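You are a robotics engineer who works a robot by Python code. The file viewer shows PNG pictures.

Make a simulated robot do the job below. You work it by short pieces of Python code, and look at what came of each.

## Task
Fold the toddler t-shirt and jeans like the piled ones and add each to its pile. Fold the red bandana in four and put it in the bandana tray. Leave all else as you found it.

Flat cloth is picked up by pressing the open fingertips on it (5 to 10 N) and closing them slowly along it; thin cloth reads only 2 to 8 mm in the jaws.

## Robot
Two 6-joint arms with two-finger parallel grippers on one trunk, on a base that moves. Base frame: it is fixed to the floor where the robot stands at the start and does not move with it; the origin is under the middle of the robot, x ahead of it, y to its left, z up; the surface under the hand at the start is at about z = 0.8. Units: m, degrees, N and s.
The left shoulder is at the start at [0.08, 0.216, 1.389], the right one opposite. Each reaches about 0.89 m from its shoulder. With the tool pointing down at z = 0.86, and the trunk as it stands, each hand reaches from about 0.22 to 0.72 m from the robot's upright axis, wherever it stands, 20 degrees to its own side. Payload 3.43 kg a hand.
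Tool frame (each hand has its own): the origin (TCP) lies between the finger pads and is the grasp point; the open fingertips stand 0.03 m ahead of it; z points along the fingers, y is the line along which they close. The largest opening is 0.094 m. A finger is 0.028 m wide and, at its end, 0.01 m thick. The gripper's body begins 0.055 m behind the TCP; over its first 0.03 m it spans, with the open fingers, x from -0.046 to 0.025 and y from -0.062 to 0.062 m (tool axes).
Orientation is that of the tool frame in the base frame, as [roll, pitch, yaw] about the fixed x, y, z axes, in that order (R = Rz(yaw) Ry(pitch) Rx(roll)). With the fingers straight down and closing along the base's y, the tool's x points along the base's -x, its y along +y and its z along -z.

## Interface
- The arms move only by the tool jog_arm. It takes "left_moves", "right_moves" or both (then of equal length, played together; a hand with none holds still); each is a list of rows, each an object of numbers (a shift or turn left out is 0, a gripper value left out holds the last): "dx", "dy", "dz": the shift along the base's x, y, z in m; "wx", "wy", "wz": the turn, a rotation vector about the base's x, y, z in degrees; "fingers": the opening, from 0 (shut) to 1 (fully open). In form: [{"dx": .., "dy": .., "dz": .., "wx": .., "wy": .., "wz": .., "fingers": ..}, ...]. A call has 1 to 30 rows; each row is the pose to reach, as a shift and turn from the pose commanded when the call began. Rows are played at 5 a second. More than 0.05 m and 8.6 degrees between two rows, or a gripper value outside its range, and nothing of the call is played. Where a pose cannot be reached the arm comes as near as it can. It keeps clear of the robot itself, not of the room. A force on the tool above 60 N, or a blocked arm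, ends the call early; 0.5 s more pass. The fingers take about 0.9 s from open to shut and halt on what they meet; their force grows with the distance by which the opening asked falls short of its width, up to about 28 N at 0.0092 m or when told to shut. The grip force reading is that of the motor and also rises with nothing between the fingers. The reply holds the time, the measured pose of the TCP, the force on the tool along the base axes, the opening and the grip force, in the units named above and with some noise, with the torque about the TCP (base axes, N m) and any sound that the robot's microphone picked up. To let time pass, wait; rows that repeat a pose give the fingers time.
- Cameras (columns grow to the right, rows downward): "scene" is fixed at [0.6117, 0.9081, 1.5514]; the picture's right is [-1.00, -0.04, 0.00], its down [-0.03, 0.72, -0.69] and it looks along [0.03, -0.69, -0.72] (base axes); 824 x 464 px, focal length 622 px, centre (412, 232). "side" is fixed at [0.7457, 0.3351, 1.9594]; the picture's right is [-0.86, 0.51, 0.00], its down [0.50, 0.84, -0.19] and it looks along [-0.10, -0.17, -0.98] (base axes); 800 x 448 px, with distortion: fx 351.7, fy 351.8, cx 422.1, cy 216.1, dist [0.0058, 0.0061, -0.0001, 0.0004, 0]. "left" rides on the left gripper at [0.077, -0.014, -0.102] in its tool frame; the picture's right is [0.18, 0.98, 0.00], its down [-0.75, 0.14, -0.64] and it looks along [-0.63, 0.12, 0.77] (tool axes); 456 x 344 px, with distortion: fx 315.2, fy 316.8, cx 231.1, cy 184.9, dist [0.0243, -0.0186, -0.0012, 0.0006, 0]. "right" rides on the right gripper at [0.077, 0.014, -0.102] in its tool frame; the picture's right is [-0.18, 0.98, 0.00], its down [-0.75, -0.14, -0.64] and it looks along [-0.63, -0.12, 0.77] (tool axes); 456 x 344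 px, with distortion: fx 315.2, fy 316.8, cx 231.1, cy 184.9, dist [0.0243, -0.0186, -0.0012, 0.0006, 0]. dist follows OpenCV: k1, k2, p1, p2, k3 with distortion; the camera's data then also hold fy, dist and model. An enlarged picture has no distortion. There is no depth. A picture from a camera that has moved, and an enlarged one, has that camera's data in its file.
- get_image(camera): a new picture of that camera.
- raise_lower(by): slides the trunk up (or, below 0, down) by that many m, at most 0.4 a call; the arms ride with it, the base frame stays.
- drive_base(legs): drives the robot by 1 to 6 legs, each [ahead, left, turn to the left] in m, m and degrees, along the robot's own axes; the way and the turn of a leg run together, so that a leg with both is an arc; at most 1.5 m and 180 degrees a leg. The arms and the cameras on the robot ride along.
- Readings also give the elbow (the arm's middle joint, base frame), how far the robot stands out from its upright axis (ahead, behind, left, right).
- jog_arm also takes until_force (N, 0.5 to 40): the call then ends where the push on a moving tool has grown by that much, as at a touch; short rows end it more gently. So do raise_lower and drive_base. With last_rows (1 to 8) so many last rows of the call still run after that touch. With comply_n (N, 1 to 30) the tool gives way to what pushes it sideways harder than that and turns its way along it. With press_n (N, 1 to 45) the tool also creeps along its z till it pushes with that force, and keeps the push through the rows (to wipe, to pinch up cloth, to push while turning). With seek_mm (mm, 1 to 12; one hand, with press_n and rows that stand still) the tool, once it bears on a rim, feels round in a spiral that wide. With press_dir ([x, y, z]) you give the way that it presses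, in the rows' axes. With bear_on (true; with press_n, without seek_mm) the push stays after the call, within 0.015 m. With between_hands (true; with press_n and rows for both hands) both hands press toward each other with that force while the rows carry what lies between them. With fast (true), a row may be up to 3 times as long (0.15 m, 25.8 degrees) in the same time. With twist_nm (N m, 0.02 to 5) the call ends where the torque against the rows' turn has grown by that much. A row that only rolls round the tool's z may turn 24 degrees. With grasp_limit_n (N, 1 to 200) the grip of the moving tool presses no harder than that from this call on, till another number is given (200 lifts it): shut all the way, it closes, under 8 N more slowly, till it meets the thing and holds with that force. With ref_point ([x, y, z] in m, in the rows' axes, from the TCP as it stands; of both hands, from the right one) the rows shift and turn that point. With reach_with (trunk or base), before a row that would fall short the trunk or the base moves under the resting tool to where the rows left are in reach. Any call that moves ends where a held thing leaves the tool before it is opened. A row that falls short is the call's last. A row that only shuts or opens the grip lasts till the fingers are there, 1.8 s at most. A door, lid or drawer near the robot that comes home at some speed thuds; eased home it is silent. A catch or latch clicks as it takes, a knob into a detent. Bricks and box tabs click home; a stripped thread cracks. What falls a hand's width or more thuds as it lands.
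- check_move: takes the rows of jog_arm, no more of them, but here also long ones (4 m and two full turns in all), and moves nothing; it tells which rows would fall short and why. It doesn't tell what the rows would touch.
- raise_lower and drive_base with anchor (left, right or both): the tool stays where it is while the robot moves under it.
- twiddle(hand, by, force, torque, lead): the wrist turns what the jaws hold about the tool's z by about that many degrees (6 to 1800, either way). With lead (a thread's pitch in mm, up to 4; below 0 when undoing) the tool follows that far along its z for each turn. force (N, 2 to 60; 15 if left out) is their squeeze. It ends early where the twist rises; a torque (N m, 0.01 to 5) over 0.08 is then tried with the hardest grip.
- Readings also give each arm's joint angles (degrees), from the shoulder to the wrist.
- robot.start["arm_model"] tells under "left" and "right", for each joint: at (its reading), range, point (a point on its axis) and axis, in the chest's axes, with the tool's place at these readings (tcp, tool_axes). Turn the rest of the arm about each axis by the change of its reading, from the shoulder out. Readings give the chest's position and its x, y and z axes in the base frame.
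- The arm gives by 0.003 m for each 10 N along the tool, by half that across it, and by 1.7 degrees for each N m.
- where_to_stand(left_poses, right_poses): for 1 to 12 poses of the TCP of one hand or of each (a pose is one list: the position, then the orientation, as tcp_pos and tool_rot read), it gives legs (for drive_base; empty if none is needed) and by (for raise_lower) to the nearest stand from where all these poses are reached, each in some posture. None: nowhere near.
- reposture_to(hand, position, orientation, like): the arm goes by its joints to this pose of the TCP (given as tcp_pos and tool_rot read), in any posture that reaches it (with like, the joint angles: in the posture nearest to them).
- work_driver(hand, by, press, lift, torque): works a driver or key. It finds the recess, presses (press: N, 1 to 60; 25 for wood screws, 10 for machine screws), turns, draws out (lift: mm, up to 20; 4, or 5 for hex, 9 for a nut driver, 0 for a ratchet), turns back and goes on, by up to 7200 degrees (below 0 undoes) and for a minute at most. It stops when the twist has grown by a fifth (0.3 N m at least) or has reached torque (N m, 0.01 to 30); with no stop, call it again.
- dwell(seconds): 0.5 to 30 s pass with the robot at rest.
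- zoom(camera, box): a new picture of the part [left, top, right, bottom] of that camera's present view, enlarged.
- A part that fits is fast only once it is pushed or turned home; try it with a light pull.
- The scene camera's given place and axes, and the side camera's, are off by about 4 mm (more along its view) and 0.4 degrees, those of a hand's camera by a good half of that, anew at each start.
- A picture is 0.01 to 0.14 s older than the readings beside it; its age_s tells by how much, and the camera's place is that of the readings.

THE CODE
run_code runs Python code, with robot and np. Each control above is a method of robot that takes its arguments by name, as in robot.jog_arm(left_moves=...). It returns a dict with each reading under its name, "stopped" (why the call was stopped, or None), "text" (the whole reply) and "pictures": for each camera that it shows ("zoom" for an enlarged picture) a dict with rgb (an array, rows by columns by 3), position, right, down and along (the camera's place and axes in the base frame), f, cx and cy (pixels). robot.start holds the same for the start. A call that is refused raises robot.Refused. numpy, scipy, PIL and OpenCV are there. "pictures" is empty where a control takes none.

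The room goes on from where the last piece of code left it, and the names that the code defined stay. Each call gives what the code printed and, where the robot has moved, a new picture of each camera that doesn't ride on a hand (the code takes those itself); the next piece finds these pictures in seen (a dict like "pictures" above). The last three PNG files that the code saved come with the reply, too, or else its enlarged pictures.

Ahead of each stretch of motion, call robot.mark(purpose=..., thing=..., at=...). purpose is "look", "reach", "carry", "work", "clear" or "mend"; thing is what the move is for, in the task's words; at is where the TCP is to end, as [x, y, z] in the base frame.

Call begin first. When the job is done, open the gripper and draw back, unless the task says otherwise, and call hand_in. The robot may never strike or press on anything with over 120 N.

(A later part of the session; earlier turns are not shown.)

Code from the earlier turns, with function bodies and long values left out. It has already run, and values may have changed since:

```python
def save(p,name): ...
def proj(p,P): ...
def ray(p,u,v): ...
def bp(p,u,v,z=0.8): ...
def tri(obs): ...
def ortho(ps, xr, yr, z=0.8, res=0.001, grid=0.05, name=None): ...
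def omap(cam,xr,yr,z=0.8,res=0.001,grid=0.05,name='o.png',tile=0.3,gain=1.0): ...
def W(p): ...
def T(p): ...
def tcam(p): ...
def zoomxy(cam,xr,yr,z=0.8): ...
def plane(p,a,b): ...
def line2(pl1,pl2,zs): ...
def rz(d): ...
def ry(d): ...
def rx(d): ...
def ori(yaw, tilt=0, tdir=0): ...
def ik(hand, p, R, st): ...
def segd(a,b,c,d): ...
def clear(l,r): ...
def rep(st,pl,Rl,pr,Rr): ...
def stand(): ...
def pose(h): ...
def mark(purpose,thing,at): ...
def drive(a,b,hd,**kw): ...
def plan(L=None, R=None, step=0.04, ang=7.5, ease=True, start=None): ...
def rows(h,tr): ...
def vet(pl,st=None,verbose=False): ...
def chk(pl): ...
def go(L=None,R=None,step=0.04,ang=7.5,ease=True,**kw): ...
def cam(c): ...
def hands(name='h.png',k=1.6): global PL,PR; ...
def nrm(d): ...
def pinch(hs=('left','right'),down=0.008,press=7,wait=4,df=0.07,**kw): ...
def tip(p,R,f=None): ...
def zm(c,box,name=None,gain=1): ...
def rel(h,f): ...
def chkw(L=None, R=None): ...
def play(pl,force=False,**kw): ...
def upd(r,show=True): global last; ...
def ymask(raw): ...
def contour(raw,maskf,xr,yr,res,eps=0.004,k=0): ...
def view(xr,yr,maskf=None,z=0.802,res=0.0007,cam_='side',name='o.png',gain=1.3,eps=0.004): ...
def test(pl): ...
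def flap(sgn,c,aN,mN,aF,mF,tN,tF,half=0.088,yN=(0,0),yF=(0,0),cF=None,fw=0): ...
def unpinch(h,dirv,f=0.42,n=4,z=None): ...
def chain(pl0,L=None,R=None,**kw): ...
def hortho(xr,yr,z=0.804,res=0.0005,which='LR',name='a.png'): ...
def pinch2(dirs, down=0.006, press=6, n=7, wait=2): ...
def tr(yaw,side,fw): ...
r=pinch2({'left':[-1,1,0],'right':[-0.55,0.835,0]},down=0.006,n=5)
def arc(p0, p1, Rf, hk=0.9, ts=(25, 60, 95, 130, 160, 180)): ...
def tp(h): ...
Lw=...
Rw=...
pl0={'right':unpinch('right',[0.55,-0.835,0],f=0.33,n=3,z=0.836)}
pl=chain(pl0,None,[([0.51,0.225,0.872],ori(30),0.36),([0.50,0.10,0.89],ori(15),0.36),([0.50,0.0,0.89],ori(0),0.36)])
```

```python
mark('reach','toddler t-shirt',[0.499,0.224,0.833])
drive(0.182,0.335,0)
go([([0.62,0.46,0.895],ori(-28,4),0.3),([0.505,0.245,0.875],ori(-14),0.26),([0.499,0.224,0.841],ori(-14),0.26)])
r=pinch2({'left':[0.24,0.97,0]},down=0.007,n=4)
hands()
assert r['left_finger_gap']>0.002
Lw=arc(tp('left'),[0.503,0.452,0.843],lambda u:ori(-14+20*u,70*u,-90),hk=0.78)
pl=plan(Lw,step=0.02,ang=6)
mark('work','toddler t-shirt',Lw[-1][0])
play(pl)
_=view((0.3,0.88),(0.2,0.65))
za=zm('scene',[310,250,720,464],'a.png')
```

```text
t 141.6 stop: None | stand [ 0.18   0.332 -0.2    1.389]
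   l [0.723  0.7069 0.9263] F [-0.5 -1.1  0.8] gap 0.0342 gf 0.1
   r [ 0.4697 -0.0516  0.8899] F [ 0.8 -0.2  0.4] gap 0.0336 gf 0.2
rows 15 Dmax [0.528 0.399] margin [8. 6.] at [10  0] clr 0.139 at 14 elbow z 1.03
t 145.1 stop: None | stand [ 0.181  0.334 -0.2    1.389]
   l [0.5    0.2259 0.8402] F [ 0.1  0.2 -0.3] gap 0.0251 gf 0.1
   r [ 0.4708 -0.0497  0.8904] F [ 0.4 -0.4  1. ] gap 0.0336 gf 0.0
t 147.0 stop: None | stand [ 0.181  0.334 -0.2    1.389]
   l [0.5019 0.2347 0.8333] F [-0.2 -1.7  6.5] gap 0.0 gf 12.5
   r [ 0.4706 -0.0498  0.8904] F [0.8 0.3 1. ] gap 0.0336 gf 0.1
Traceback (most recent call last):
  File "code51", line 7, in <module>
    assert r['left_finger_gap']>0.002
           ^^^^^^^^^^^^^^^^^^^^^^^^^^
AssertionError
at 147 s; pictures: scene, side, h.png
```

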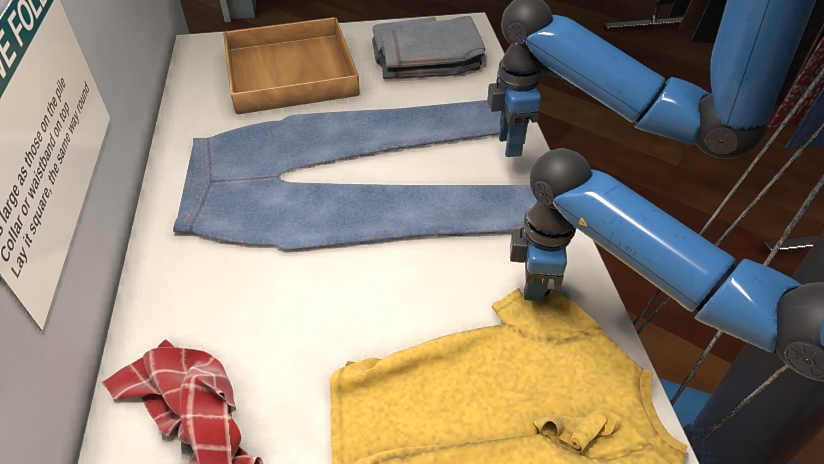

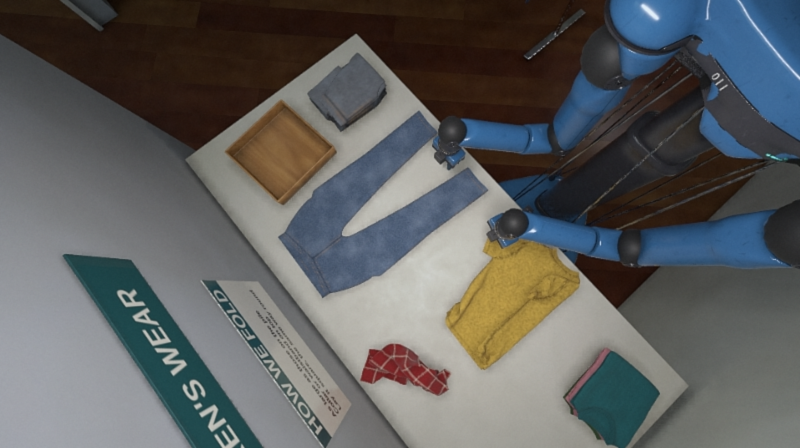

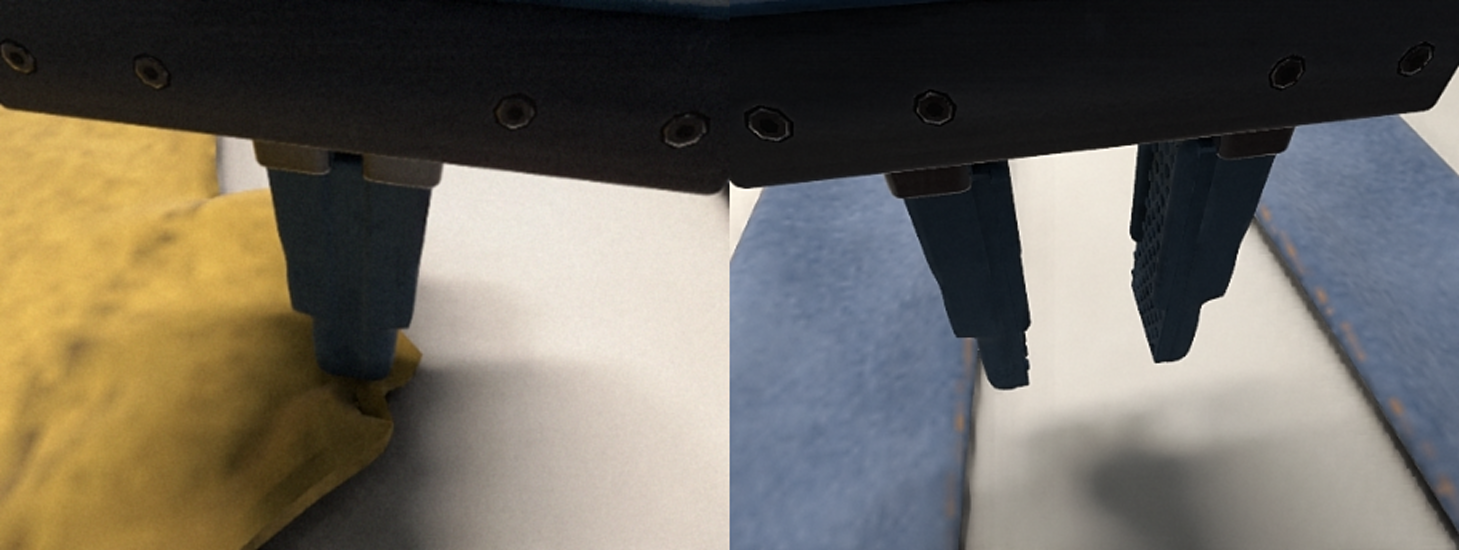

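```python
mark('mend','toddler t-shirt',[0.50,0.236,0.855])
p,Rm=pose('left')
play({'left':[(p+[0,0,0.005],Rm,0.0),(p+[0,0,0.015],Rm,0.2),(p+[-0.002,0.002,0.024],Rm,0.38)]})
hands()
hortho([(0.42,0.62)],[(0.15,0.37)],res=0.0003,which='L')
za=zm('scene',[470,260,600,340],'b.png')
```

```text
rows 3 Dmax [0.525 0.399] margin [13.  6.] at [2 0] clr 0.146 at 1 elbow z 1.03
t 147.9 stop: None | stand [ 0.181  0.334 -0.2    1.389]
   l [0.5005 0.2378 0.8552] F [-0.3 -1.  -0.1] gap 0.036 gf 0.1
   r [ 0.4707 -0.0497  0.8905] F [ 0.6 -0.   1.1] gap 0.0336 gf 0.1
at 148 s; pictures: scene, side, h.png, a.png, b.png
```

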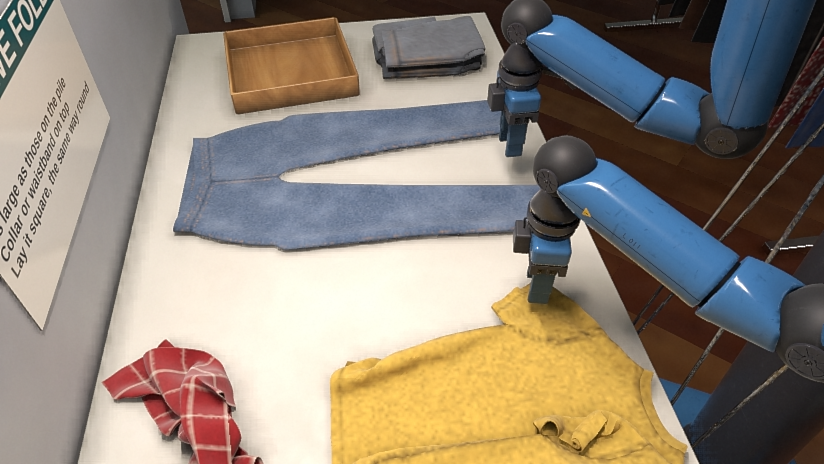

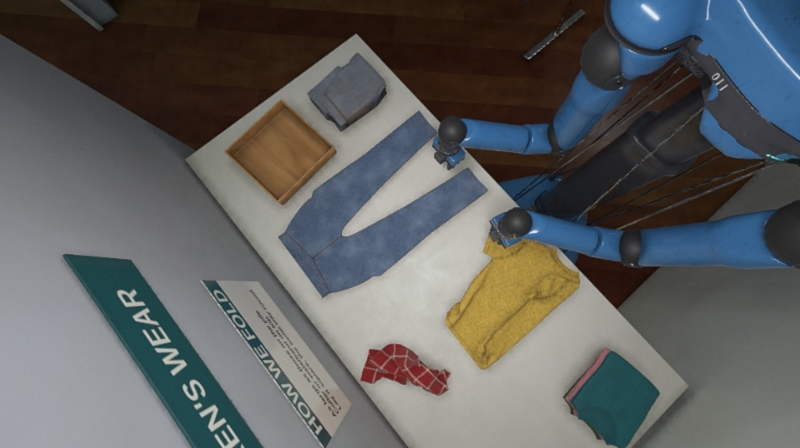

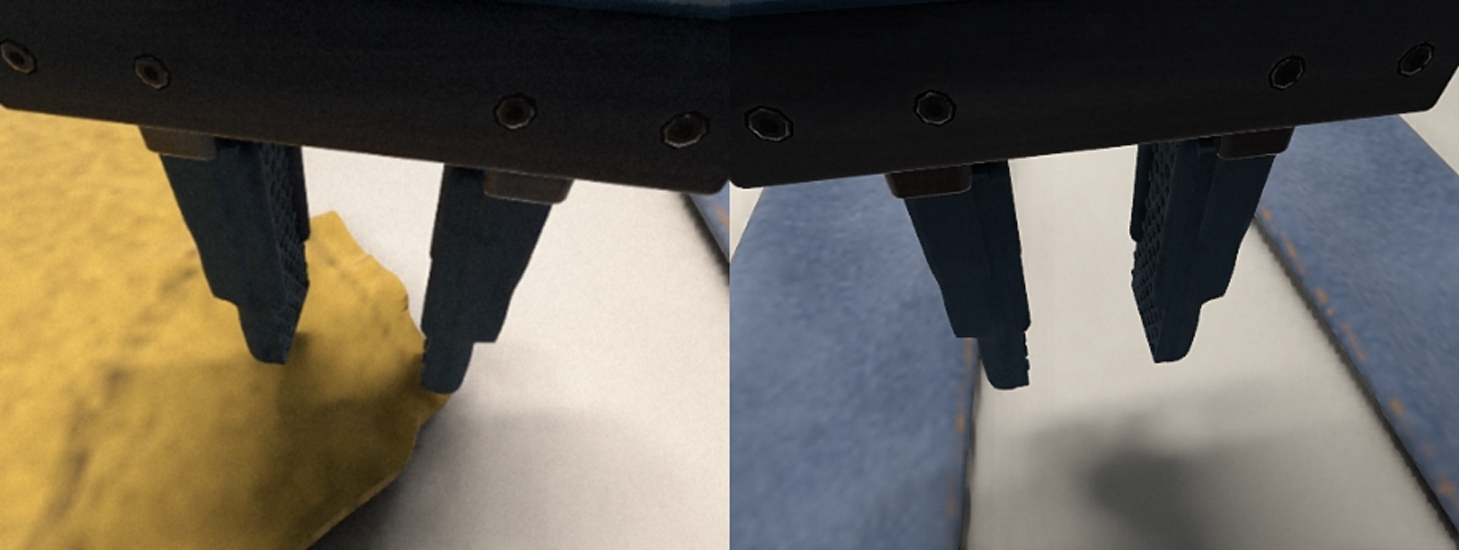

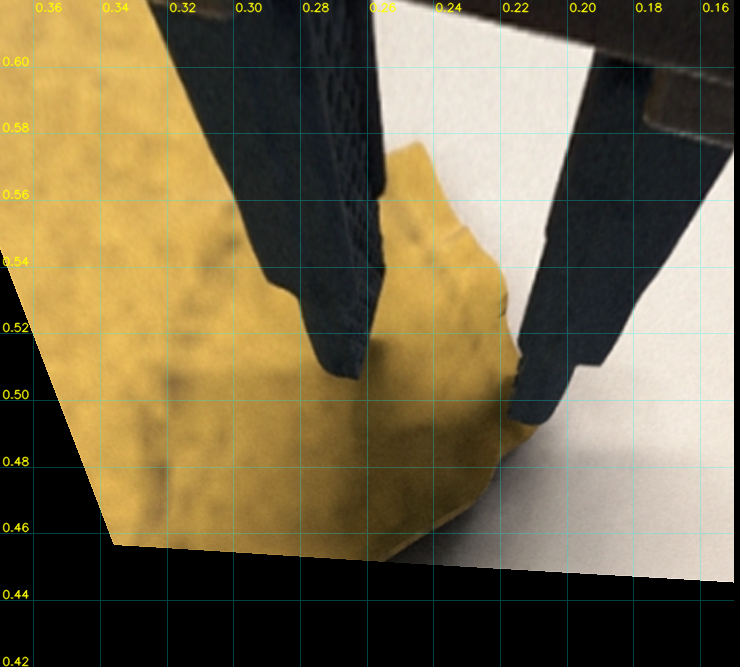

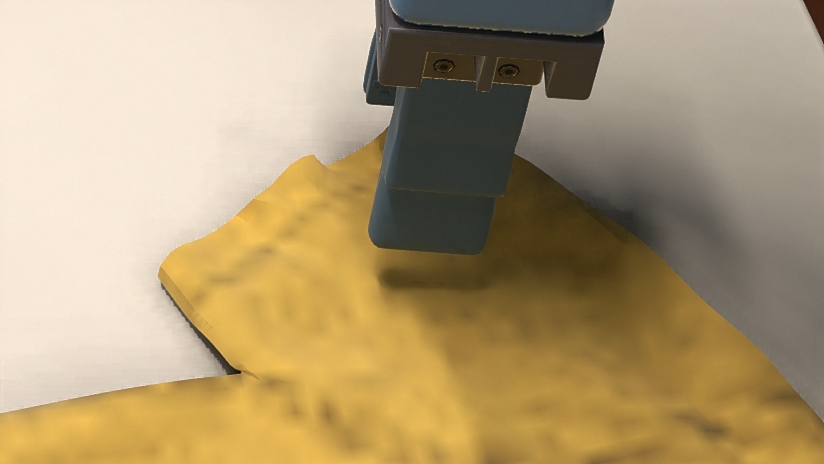

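```python
mark('mend','toddler t-shirt',[0.50,0.236,0.833])
go([([0.499,0.235,0.84],None,0.38)],step=0.015,ease=False)
r=pinch2({'left':[0.24,0.97,0]},down=0.006,n=8)
hands()
assert r['left_finger_gap']>0.002
p0=tp('left')
Lw=arc(p0,[0.503,2*0.352-p0[1]-0.014,0.843],lambda u:ori(-14+20*u,70*u,-90),hk=0.78)
pl=plan(Lw,step=0.02,ang=6)
mark('work','toddler t-shirt',Lw[-1][0])
play(pl)
_=view((0.3,0.88),(0.2,0.65))
za=zm('scene',[310,250,720,464],'a.png')
```

```text
rows 2 Dmax [0.523 0.399] margin [15.  6.] at [0 0] clr 0.145 at 1 elbow z 1.03
t 148.7 stop: None | stand [ 0.181  0.334 -0.2    1.389]
   l [0.4986 0.2354 0.8401] F [ 0.3  0.2 -0.3] gap 0.036 gf 0.0
   r [ 0.4709 -0.0498  0.8903] F [0.7 0.1 1. ] gap 0.0336 gf 0.1
t 151.2 stop: None | stand [ 0.181  0.334 -0.2    1.389]
   l [0.5028 0.2491 0.8331] F [-0.8 -0.9  5.2] gap 0.0046 gf 6.1
   r [ 0.4705 -0.0498  0.8904] F [0.8 0.2 1. ] gap 0.0336 gf 0.1
rows 16 Dmax [0.537 0.399] margin [7. 6.] at [15  0] clr 0.163 at 0 elbow z 1.02
t 155.1 stop: None | stand [ 0.181  0.334 -0.2    1.389]
   l [0.5019 0.4706 0.8506] F [0.1 1.9 0.8] gap 0.0043 gf 5.1
   r [ 0.4707 -0.0498  0.8904] F [0.9 0.5 0.8] gap 0.0336 gf 0.0
at 155 s; pictures: scene, side, h.png, o.png, a.png
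```

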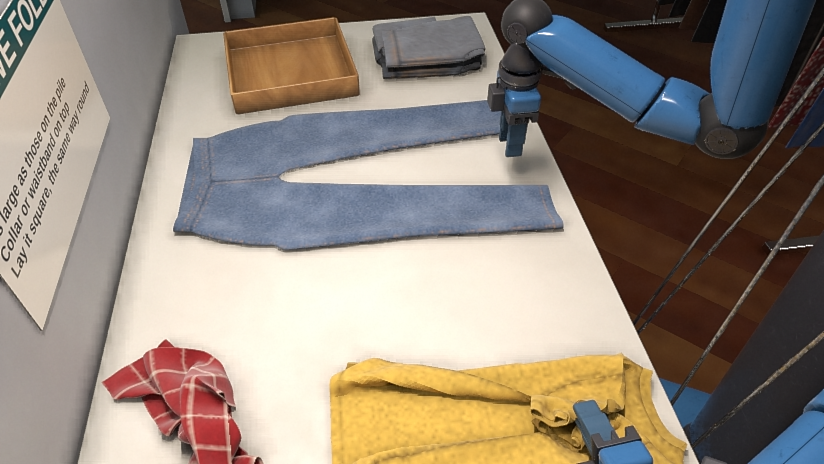

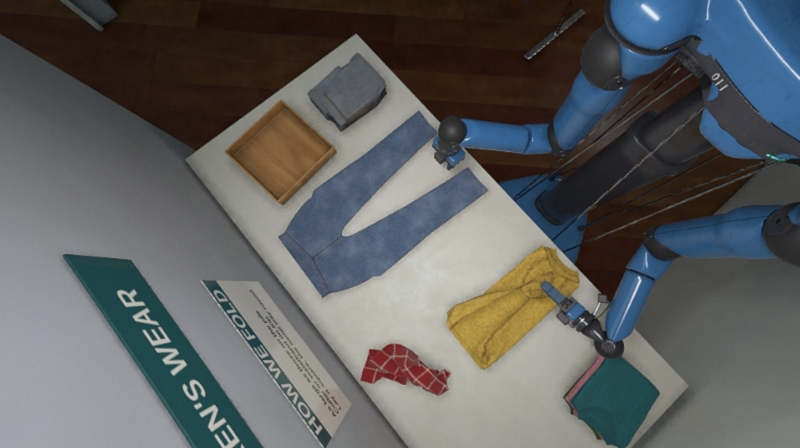

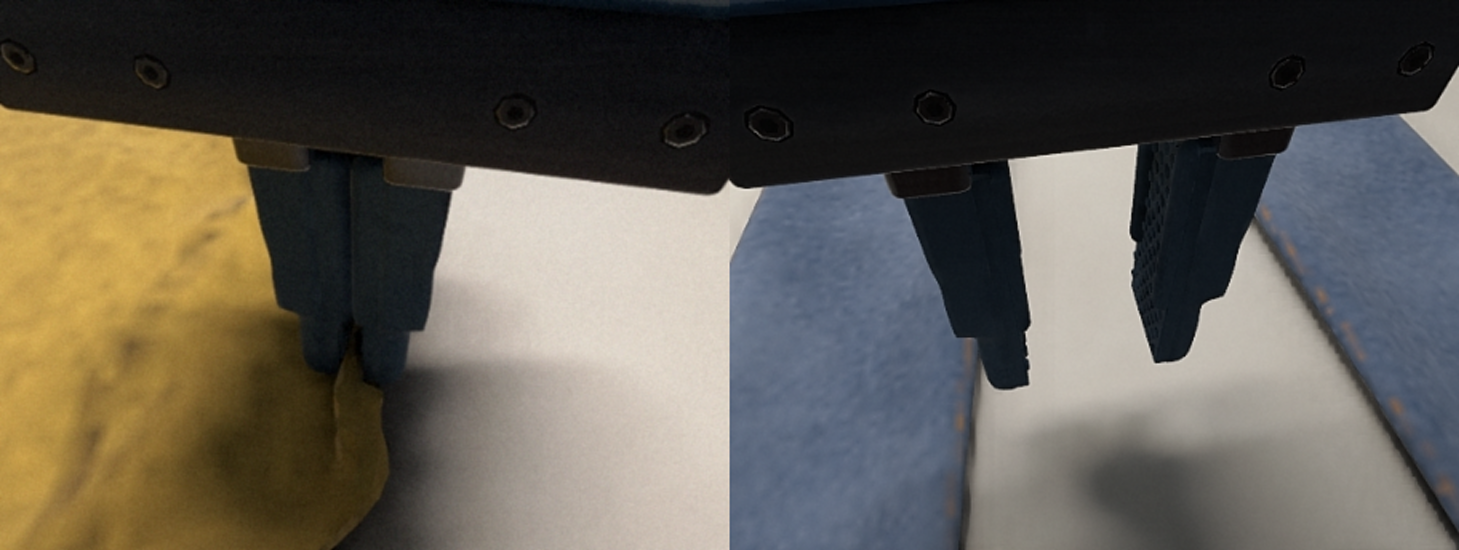

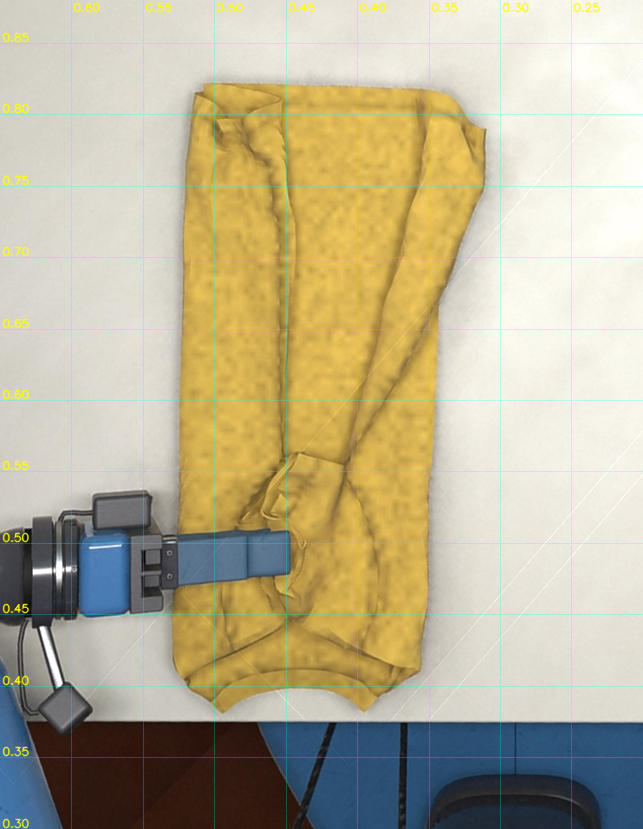

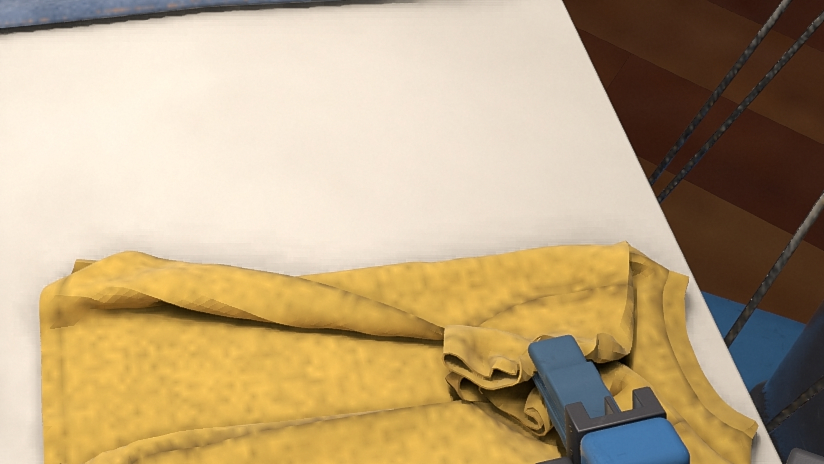

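```python
p,Rm=pose('left');t0_=tp('left')
Lw=[tip(t0_+[0,0.002,0.0],Rm,0.16),tip(t0_+[0,0.008,0.001],Rm,0.22),tip(t0_+[0,0.045,0.002],ori(6,66,-90),0.22),tip(t0_+[0.02,0.06,0.03],ori(8,55,-90),0.3),tip([0.66,0.42,0.875],ori(20,22,-90),0.36),tip([0.765,0.345,0.86],ori(25,0,-90),0.38)]
mark('reach','toddler t-shirt',Lw[-1][0])
go(Lw,step=[0.003,0.005,0.012,0.02,0.04,0.04])
hands()
za=zm('scene',[310,320,450,420],'a.png')
zb=zoomxy('side',(0.70,0.84),(0.28,0.42));save(np.clip(zb['rgb']*1.4,0,255).astype(np.uint8),'b.png')
```

```text
rows 17 Dmax [0.618 0.399] margin [-0.  6.] at [6 0] clr 0.274 at 0 elbow z 1.02
t 159.0 stop: None | stand [ 0.181  0.335 -0.2    1.389]
   l [0.7653 0.3453 0.8904] F [-1.2  1.   0.2] gap 0.0363 gf 0.1
   r [ 0.4706 -0.0493  0.8905] F [ 0.9 -0.4  1. ] gap 0.0336 gf 0.0
at 159 s; pictures: scene, side, h.png, a.png, b.png
```

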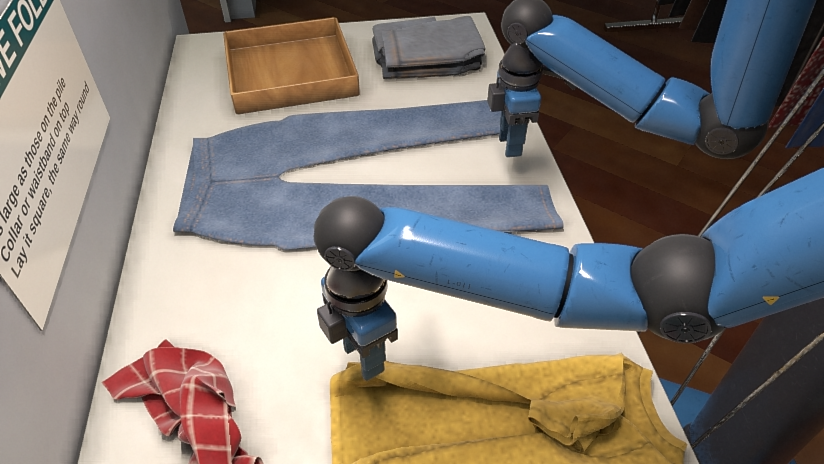

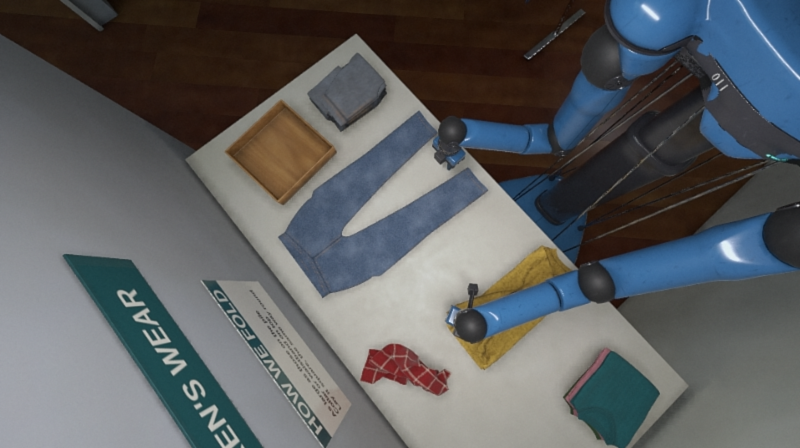

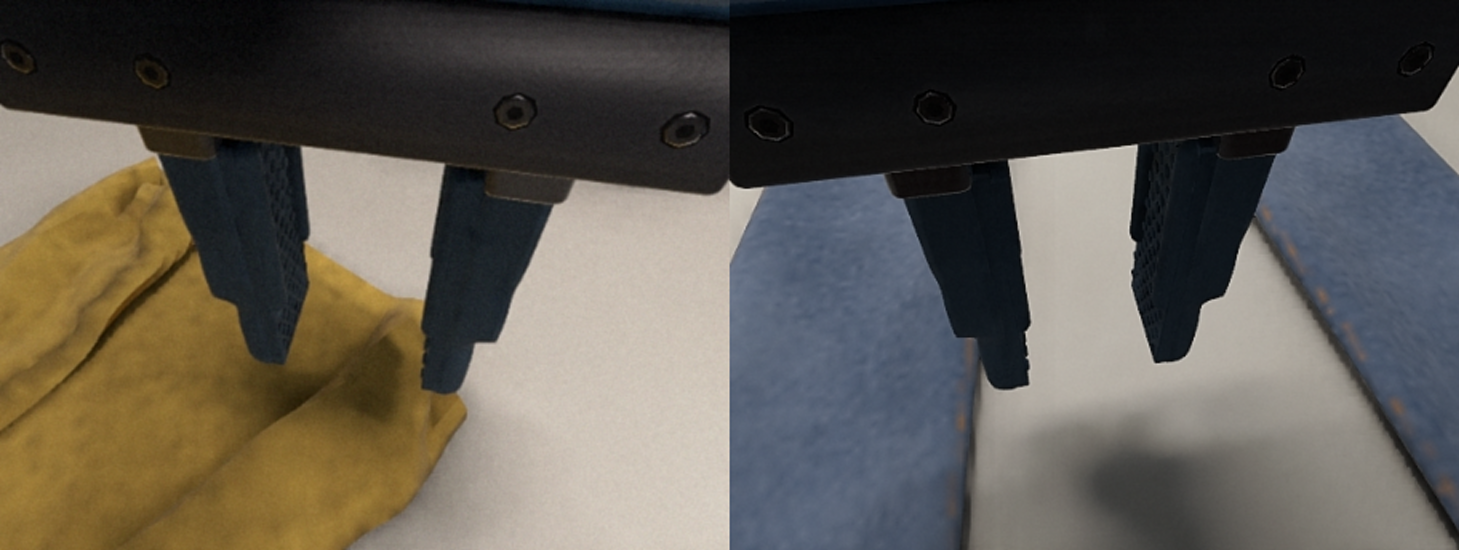

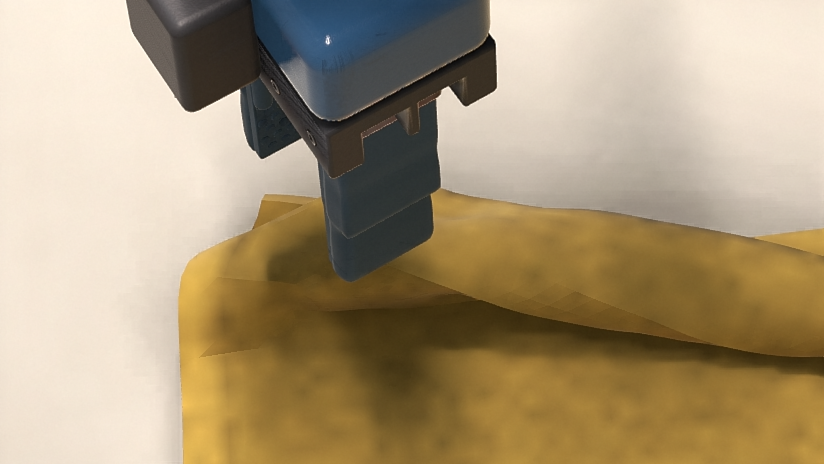

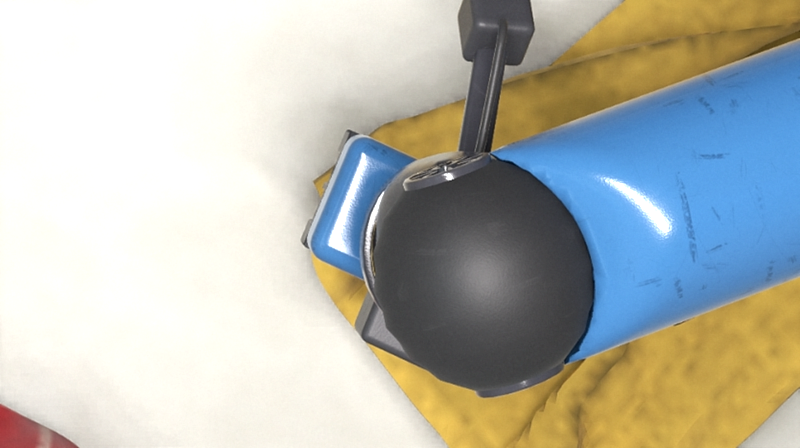

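```python
mark('reach','toddler t-shirt',[0.765,0.325,0.833])
go([([0.765,0.327,0.868],ori(10),0.44),([0.765,0.325,0.841],ori(10),0.44)],step=0.015)
r=pinch2({'left':None},down=0.007,n=8)
hands()
assert r['left_finger_gap']>0.002
p0=tp('left')
Lw=arc(p0,[0.768,0.385,0.826],lambda u:ori(10-8*u,62*u,-90),hk=1.1)
pl=plan(Lw,step=0.02,ang=6)
mark('work','toddler t-shirt',Lw[-1][0])
play(pl)
_=view((0.3,0.88),(0.2,0.65))
za=zm('scene',[310,300,620,464],'a.png')
```

```text
rows 5 Dmax [0.65  0.399] margin [21.  6.] at [0 0] clr 0.273 at 3 elbow z 1.03
t 160.6 stop: None | stand [ 0.181  0.334 -0.2    1.389]
   l [0.7656 0.3245 0.8411] F [-0.6 -0.3  1.1] gap 0.0413 gf 0.1
   r [ 0.4708 -0.0497  0.8903] F [ 1.2 -0.4  1.1] gap 0.0336 gf 0.0
t 178.3 stop: None | stand [ 0.181  0.334 -0.2    1.389]
   l [0.7657 0.3252 0.8344] F [0.6 1.1 5.7] gap 0.007 gf 4.8
   r [ 0.4706 -0.0496  0.8905] F [ 1.1 -0.1  1.1] gap 0.0336 gf 0.2
rows 12 Dmax [0.681 0.399] margin [22.  6.] at [11  0] clr 0.276 at 0 elbow z 1.03
t 181.3 stop: None | stand [ 0.181  0.334 -0.2    1.389]
   l [0.767  0.411  0.8374] F [-0.1  1.   0.2] gap 0.0069 gf 3.6
   r [ 0.4708 -0.0498  0.8903] F [ 0.5 -0.2  1.1] gap 0.0336 gf 0.1
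at 182 s; pictures: scene, side, h.png, o.png, a.png
```

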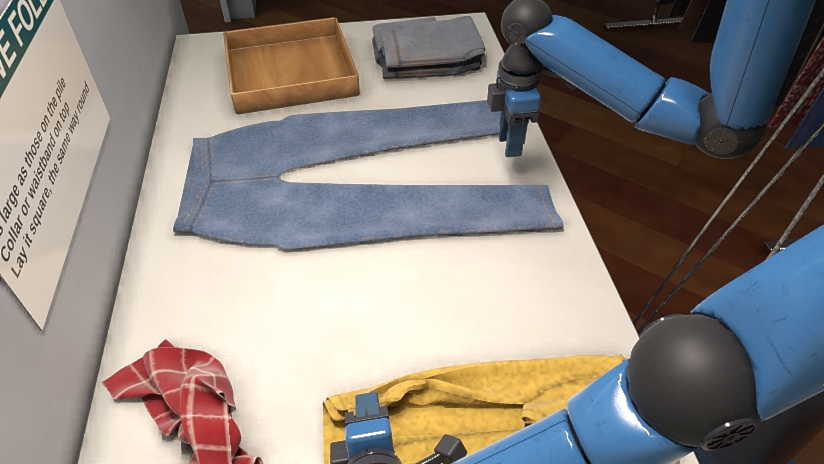

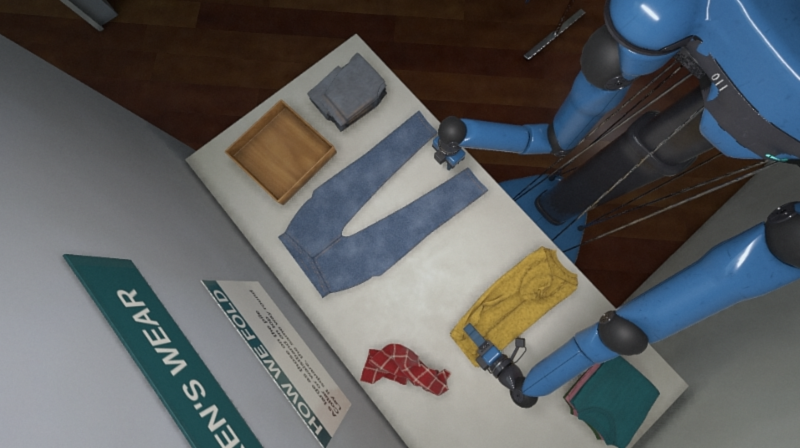

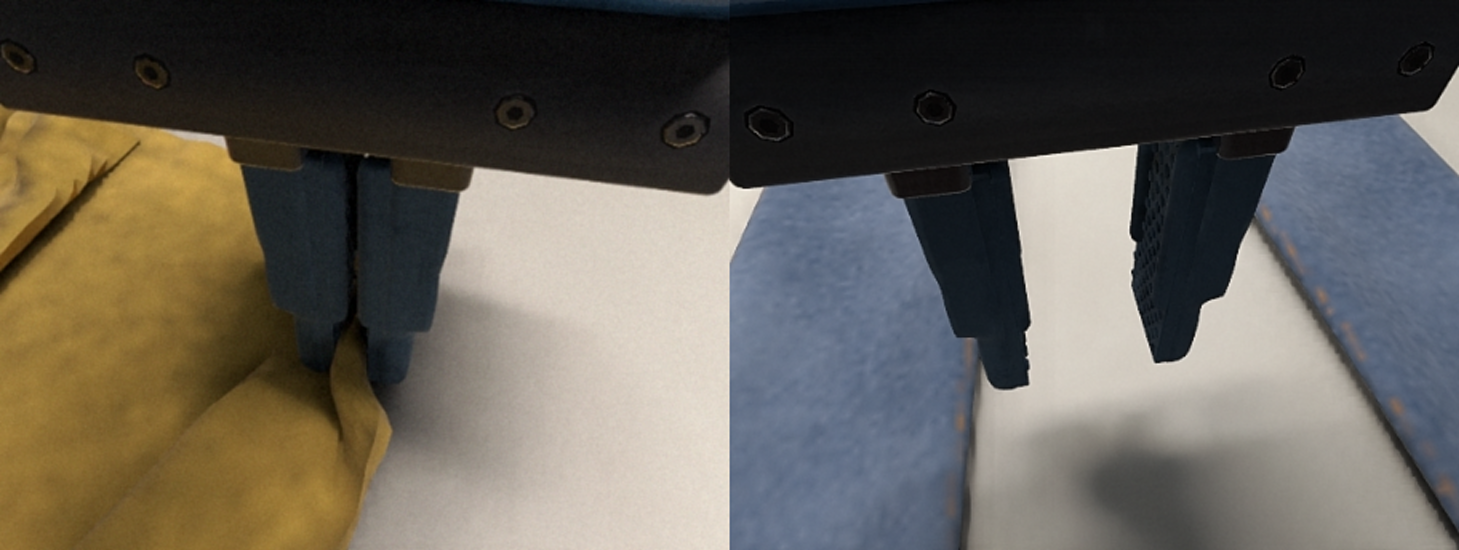

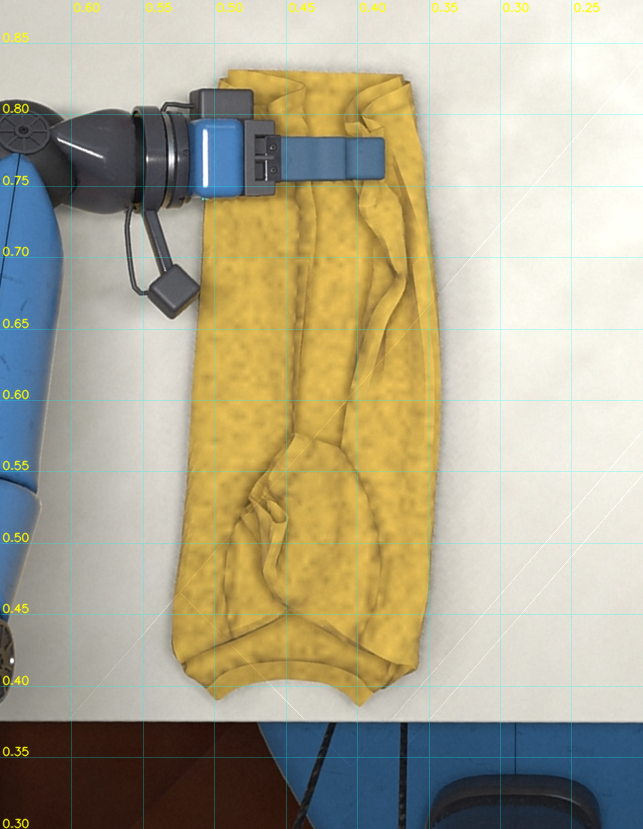

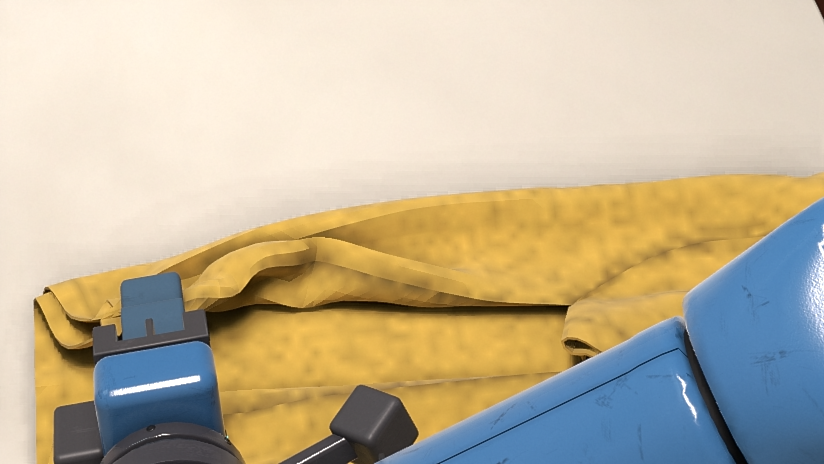

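```python
p,Rm=pose('left');t0_=tp('left')
pl0=plan([tip(t0_+[0,-0.012,-0.003],Rm,0.0),tip(t0_+[0,-0.011,-0.002],Rm,0.16),tip(t0_+[0,-0.007,0.0],Rm,0.24),tip(t0_+[0,0.025,0.008],ori(0,55,-90),0.24),tip([0.765,0.42,0.865],ori(-15,38,-90),0.3)],step=[0.008,0.002,0.004,0.014,0.025])
mark('clear','toddler t-shirt',[0.765,0.42,0.89])
play(pl0)
mark('reach','toddler t-shirt',[0.803,0.484,0.84])
go([([0.765,0.41,0.89],ori(-55,15,-90),0.38),([0.765,0.395,0.885],ori(-90,6,-90),0.4)],[([0.64,0.13,0.895],ori(45),0.38),([0.765,0.27,0.885],ori(90,6,90),0.4)])
drive(0.215,0.428,0)
hands()
_=view((0.3,0.9),(0.2,0.65))
```

```text
rows 10 Dmax [0.684 0.399] margin [14.  6.] at [1 0] clr 0.313 at 9 elbow z 1.03
t 185.1 stop: None | stand [ 0.181  0.334 -0.2    1.389]
   l [0.7654 0.439  0.8885] F [-1.   0.4  1.4] gap 0.0279 gf 0.0
   r [ 0.471  -0.0497  0.8903] F [ 0.4 -0.2  1.3] gap 0.0336 gf 0.0
rows 14 Dmax [0.606 0.601] margin [19.  5.] at [10  3] clr 0.052 at 13 elbow z 1.02
t 189.0 stop: None | stand [ 0.181  0.334 -0.2    1.389]
   l [0.7653 0.3943 0.885 ] F [ 0.3 -0.2 -0.7] gap 0.0368 gf 0.0
   r [0.7647 0.2691 0.8848] F [-1.  -0.1  1.1] gap 0.0365 gf 0.1
t 190.7 stop: None | stand [ 0.215  0.432 -0.1    1.389]
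   l [0.7988 0.4916 0.8844] F [ 0.7 -0.4  1.1] gap 0.0368 gf 0.0
   r [0.7976 0.3663 0.885 ] F [ 1.9  1.5 -0.8] gap 0.0365 gf 0.1
at 191 s; pictures: scene, side, h.png, o.png
```

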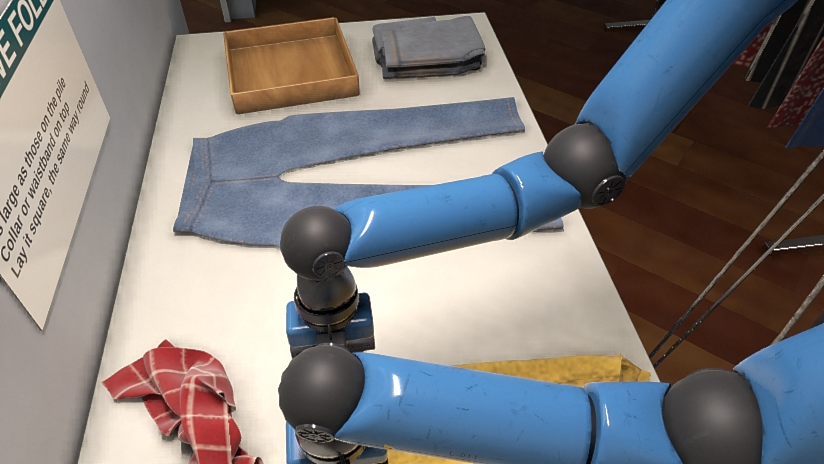

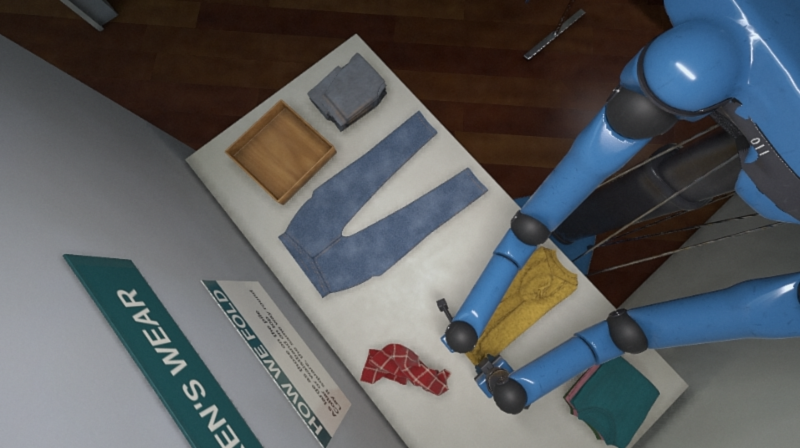

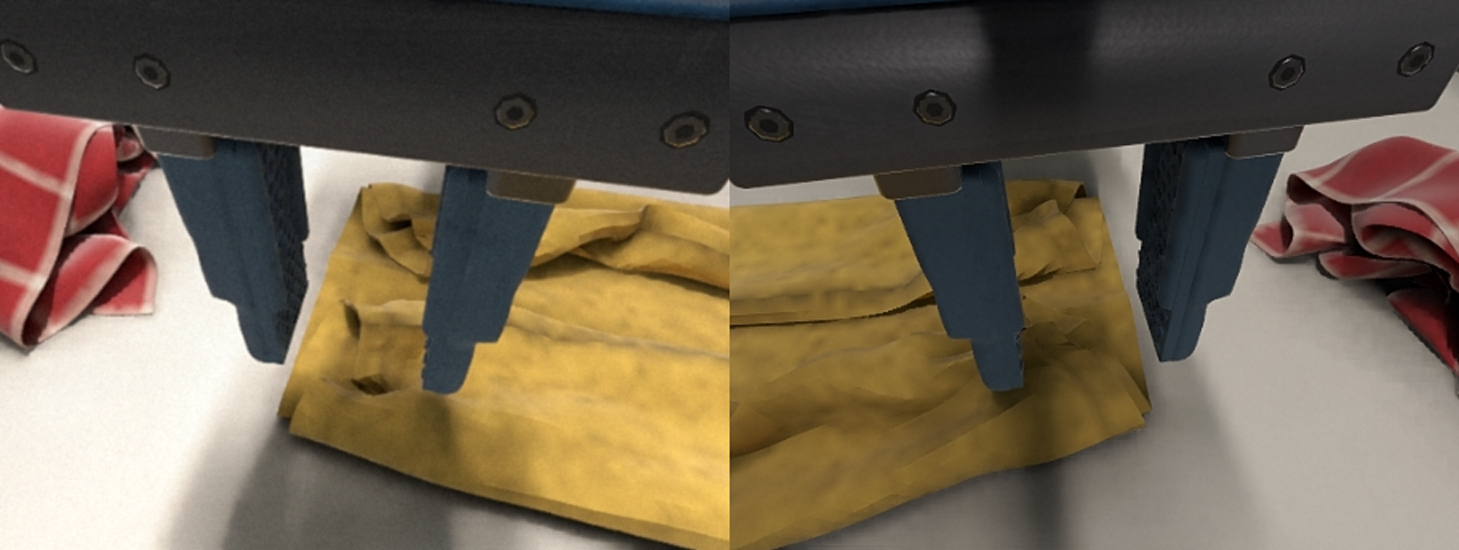

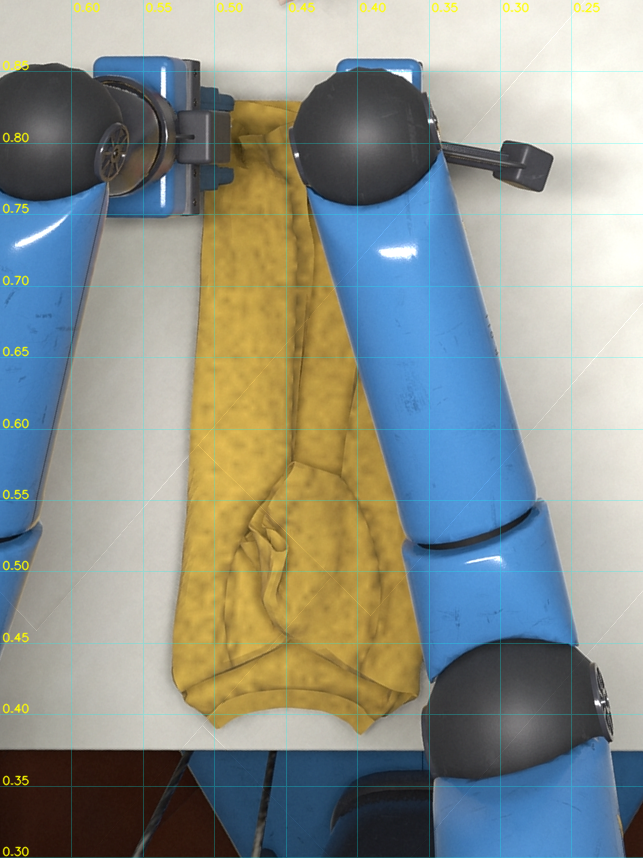

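```python
hortho([(0.66,0.88),(0.66,0.88)],[(0.30,0.56),(0.30,0.56)],res=0.00035,z=0.806)
```

```text
at 191 s; pictures: a.png
```

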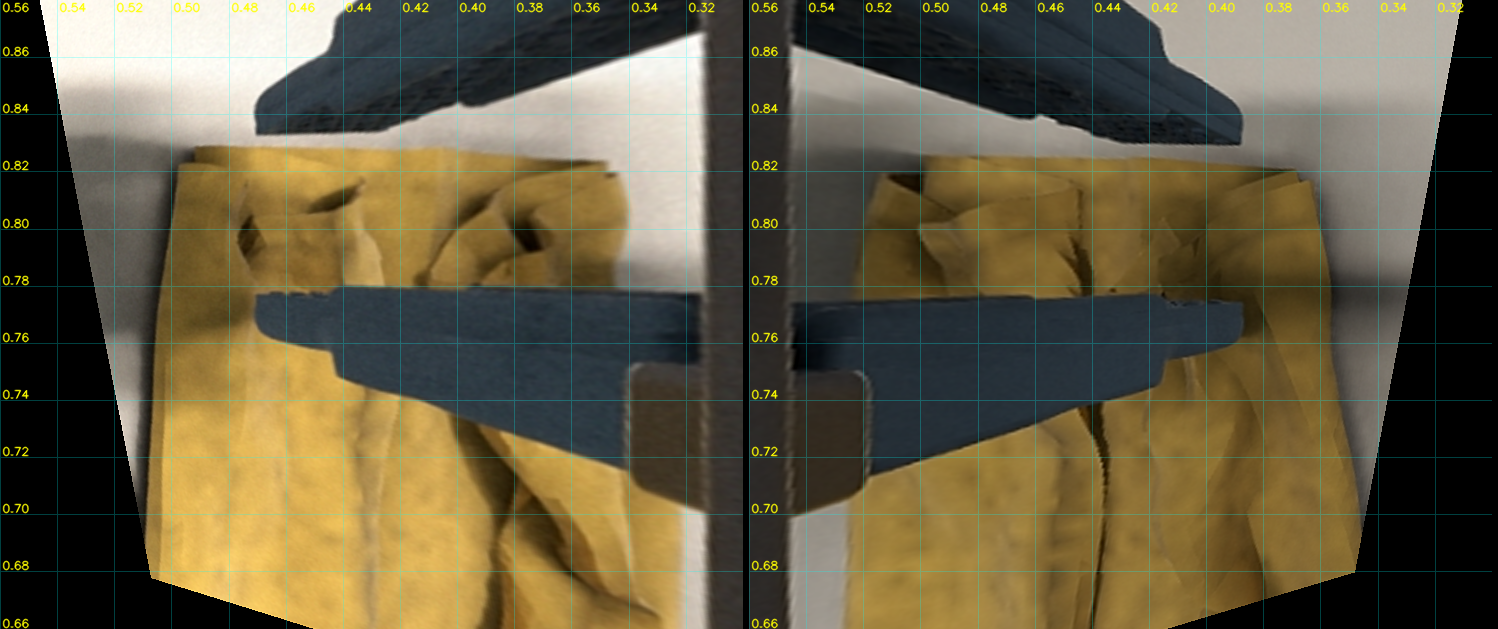

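```python
mark('reach','toddler t-shirt',[0.795,0.484,0.836])
go([([0.795,0.486,0.865],ori(-90,3,-90),0.42),([0.795,0.4845,0.845],None,0.42)],[([0.795,0.375,0.865],ori(90,3,90),0.42),([0.795,0.3775,0.845],None,0.42)],step=0.02)
r=pinch2({'left':[-1,0,0],'right':[-1,0,0]},down=0.008,n=8,press=7)
hands()
```

```text
rows 4 Dmax [0.623 0.623] margin [20. 20.] at [0 0] clr 0.023 at 3 elbow z 1.08
t 192.7 stop: None | stand [0.214 0.429 0.    1.389]
   l [0.7945 0.4837 0.845 ] F [0.5 0.7 0.9] gap 0.0398 gf 0.1
   r [0.7949 0.3773 0.8452] F [1.9 0.4 0.1] gap 0.0396 gf 0.0
t 195.7 stop: None | stand [0.213 0.429 0.    1.389]
   l [0.7775 0.4837 0.8351] F [ 3.3 -0.3  5.2] gap 0.007 gf 6.8
   r [0.7782 0.3782 0.8351] F [4.  0.1 7.1] gap 0.0069 gf 5.2
at 196 s; pictures: scene, side, h.png
```

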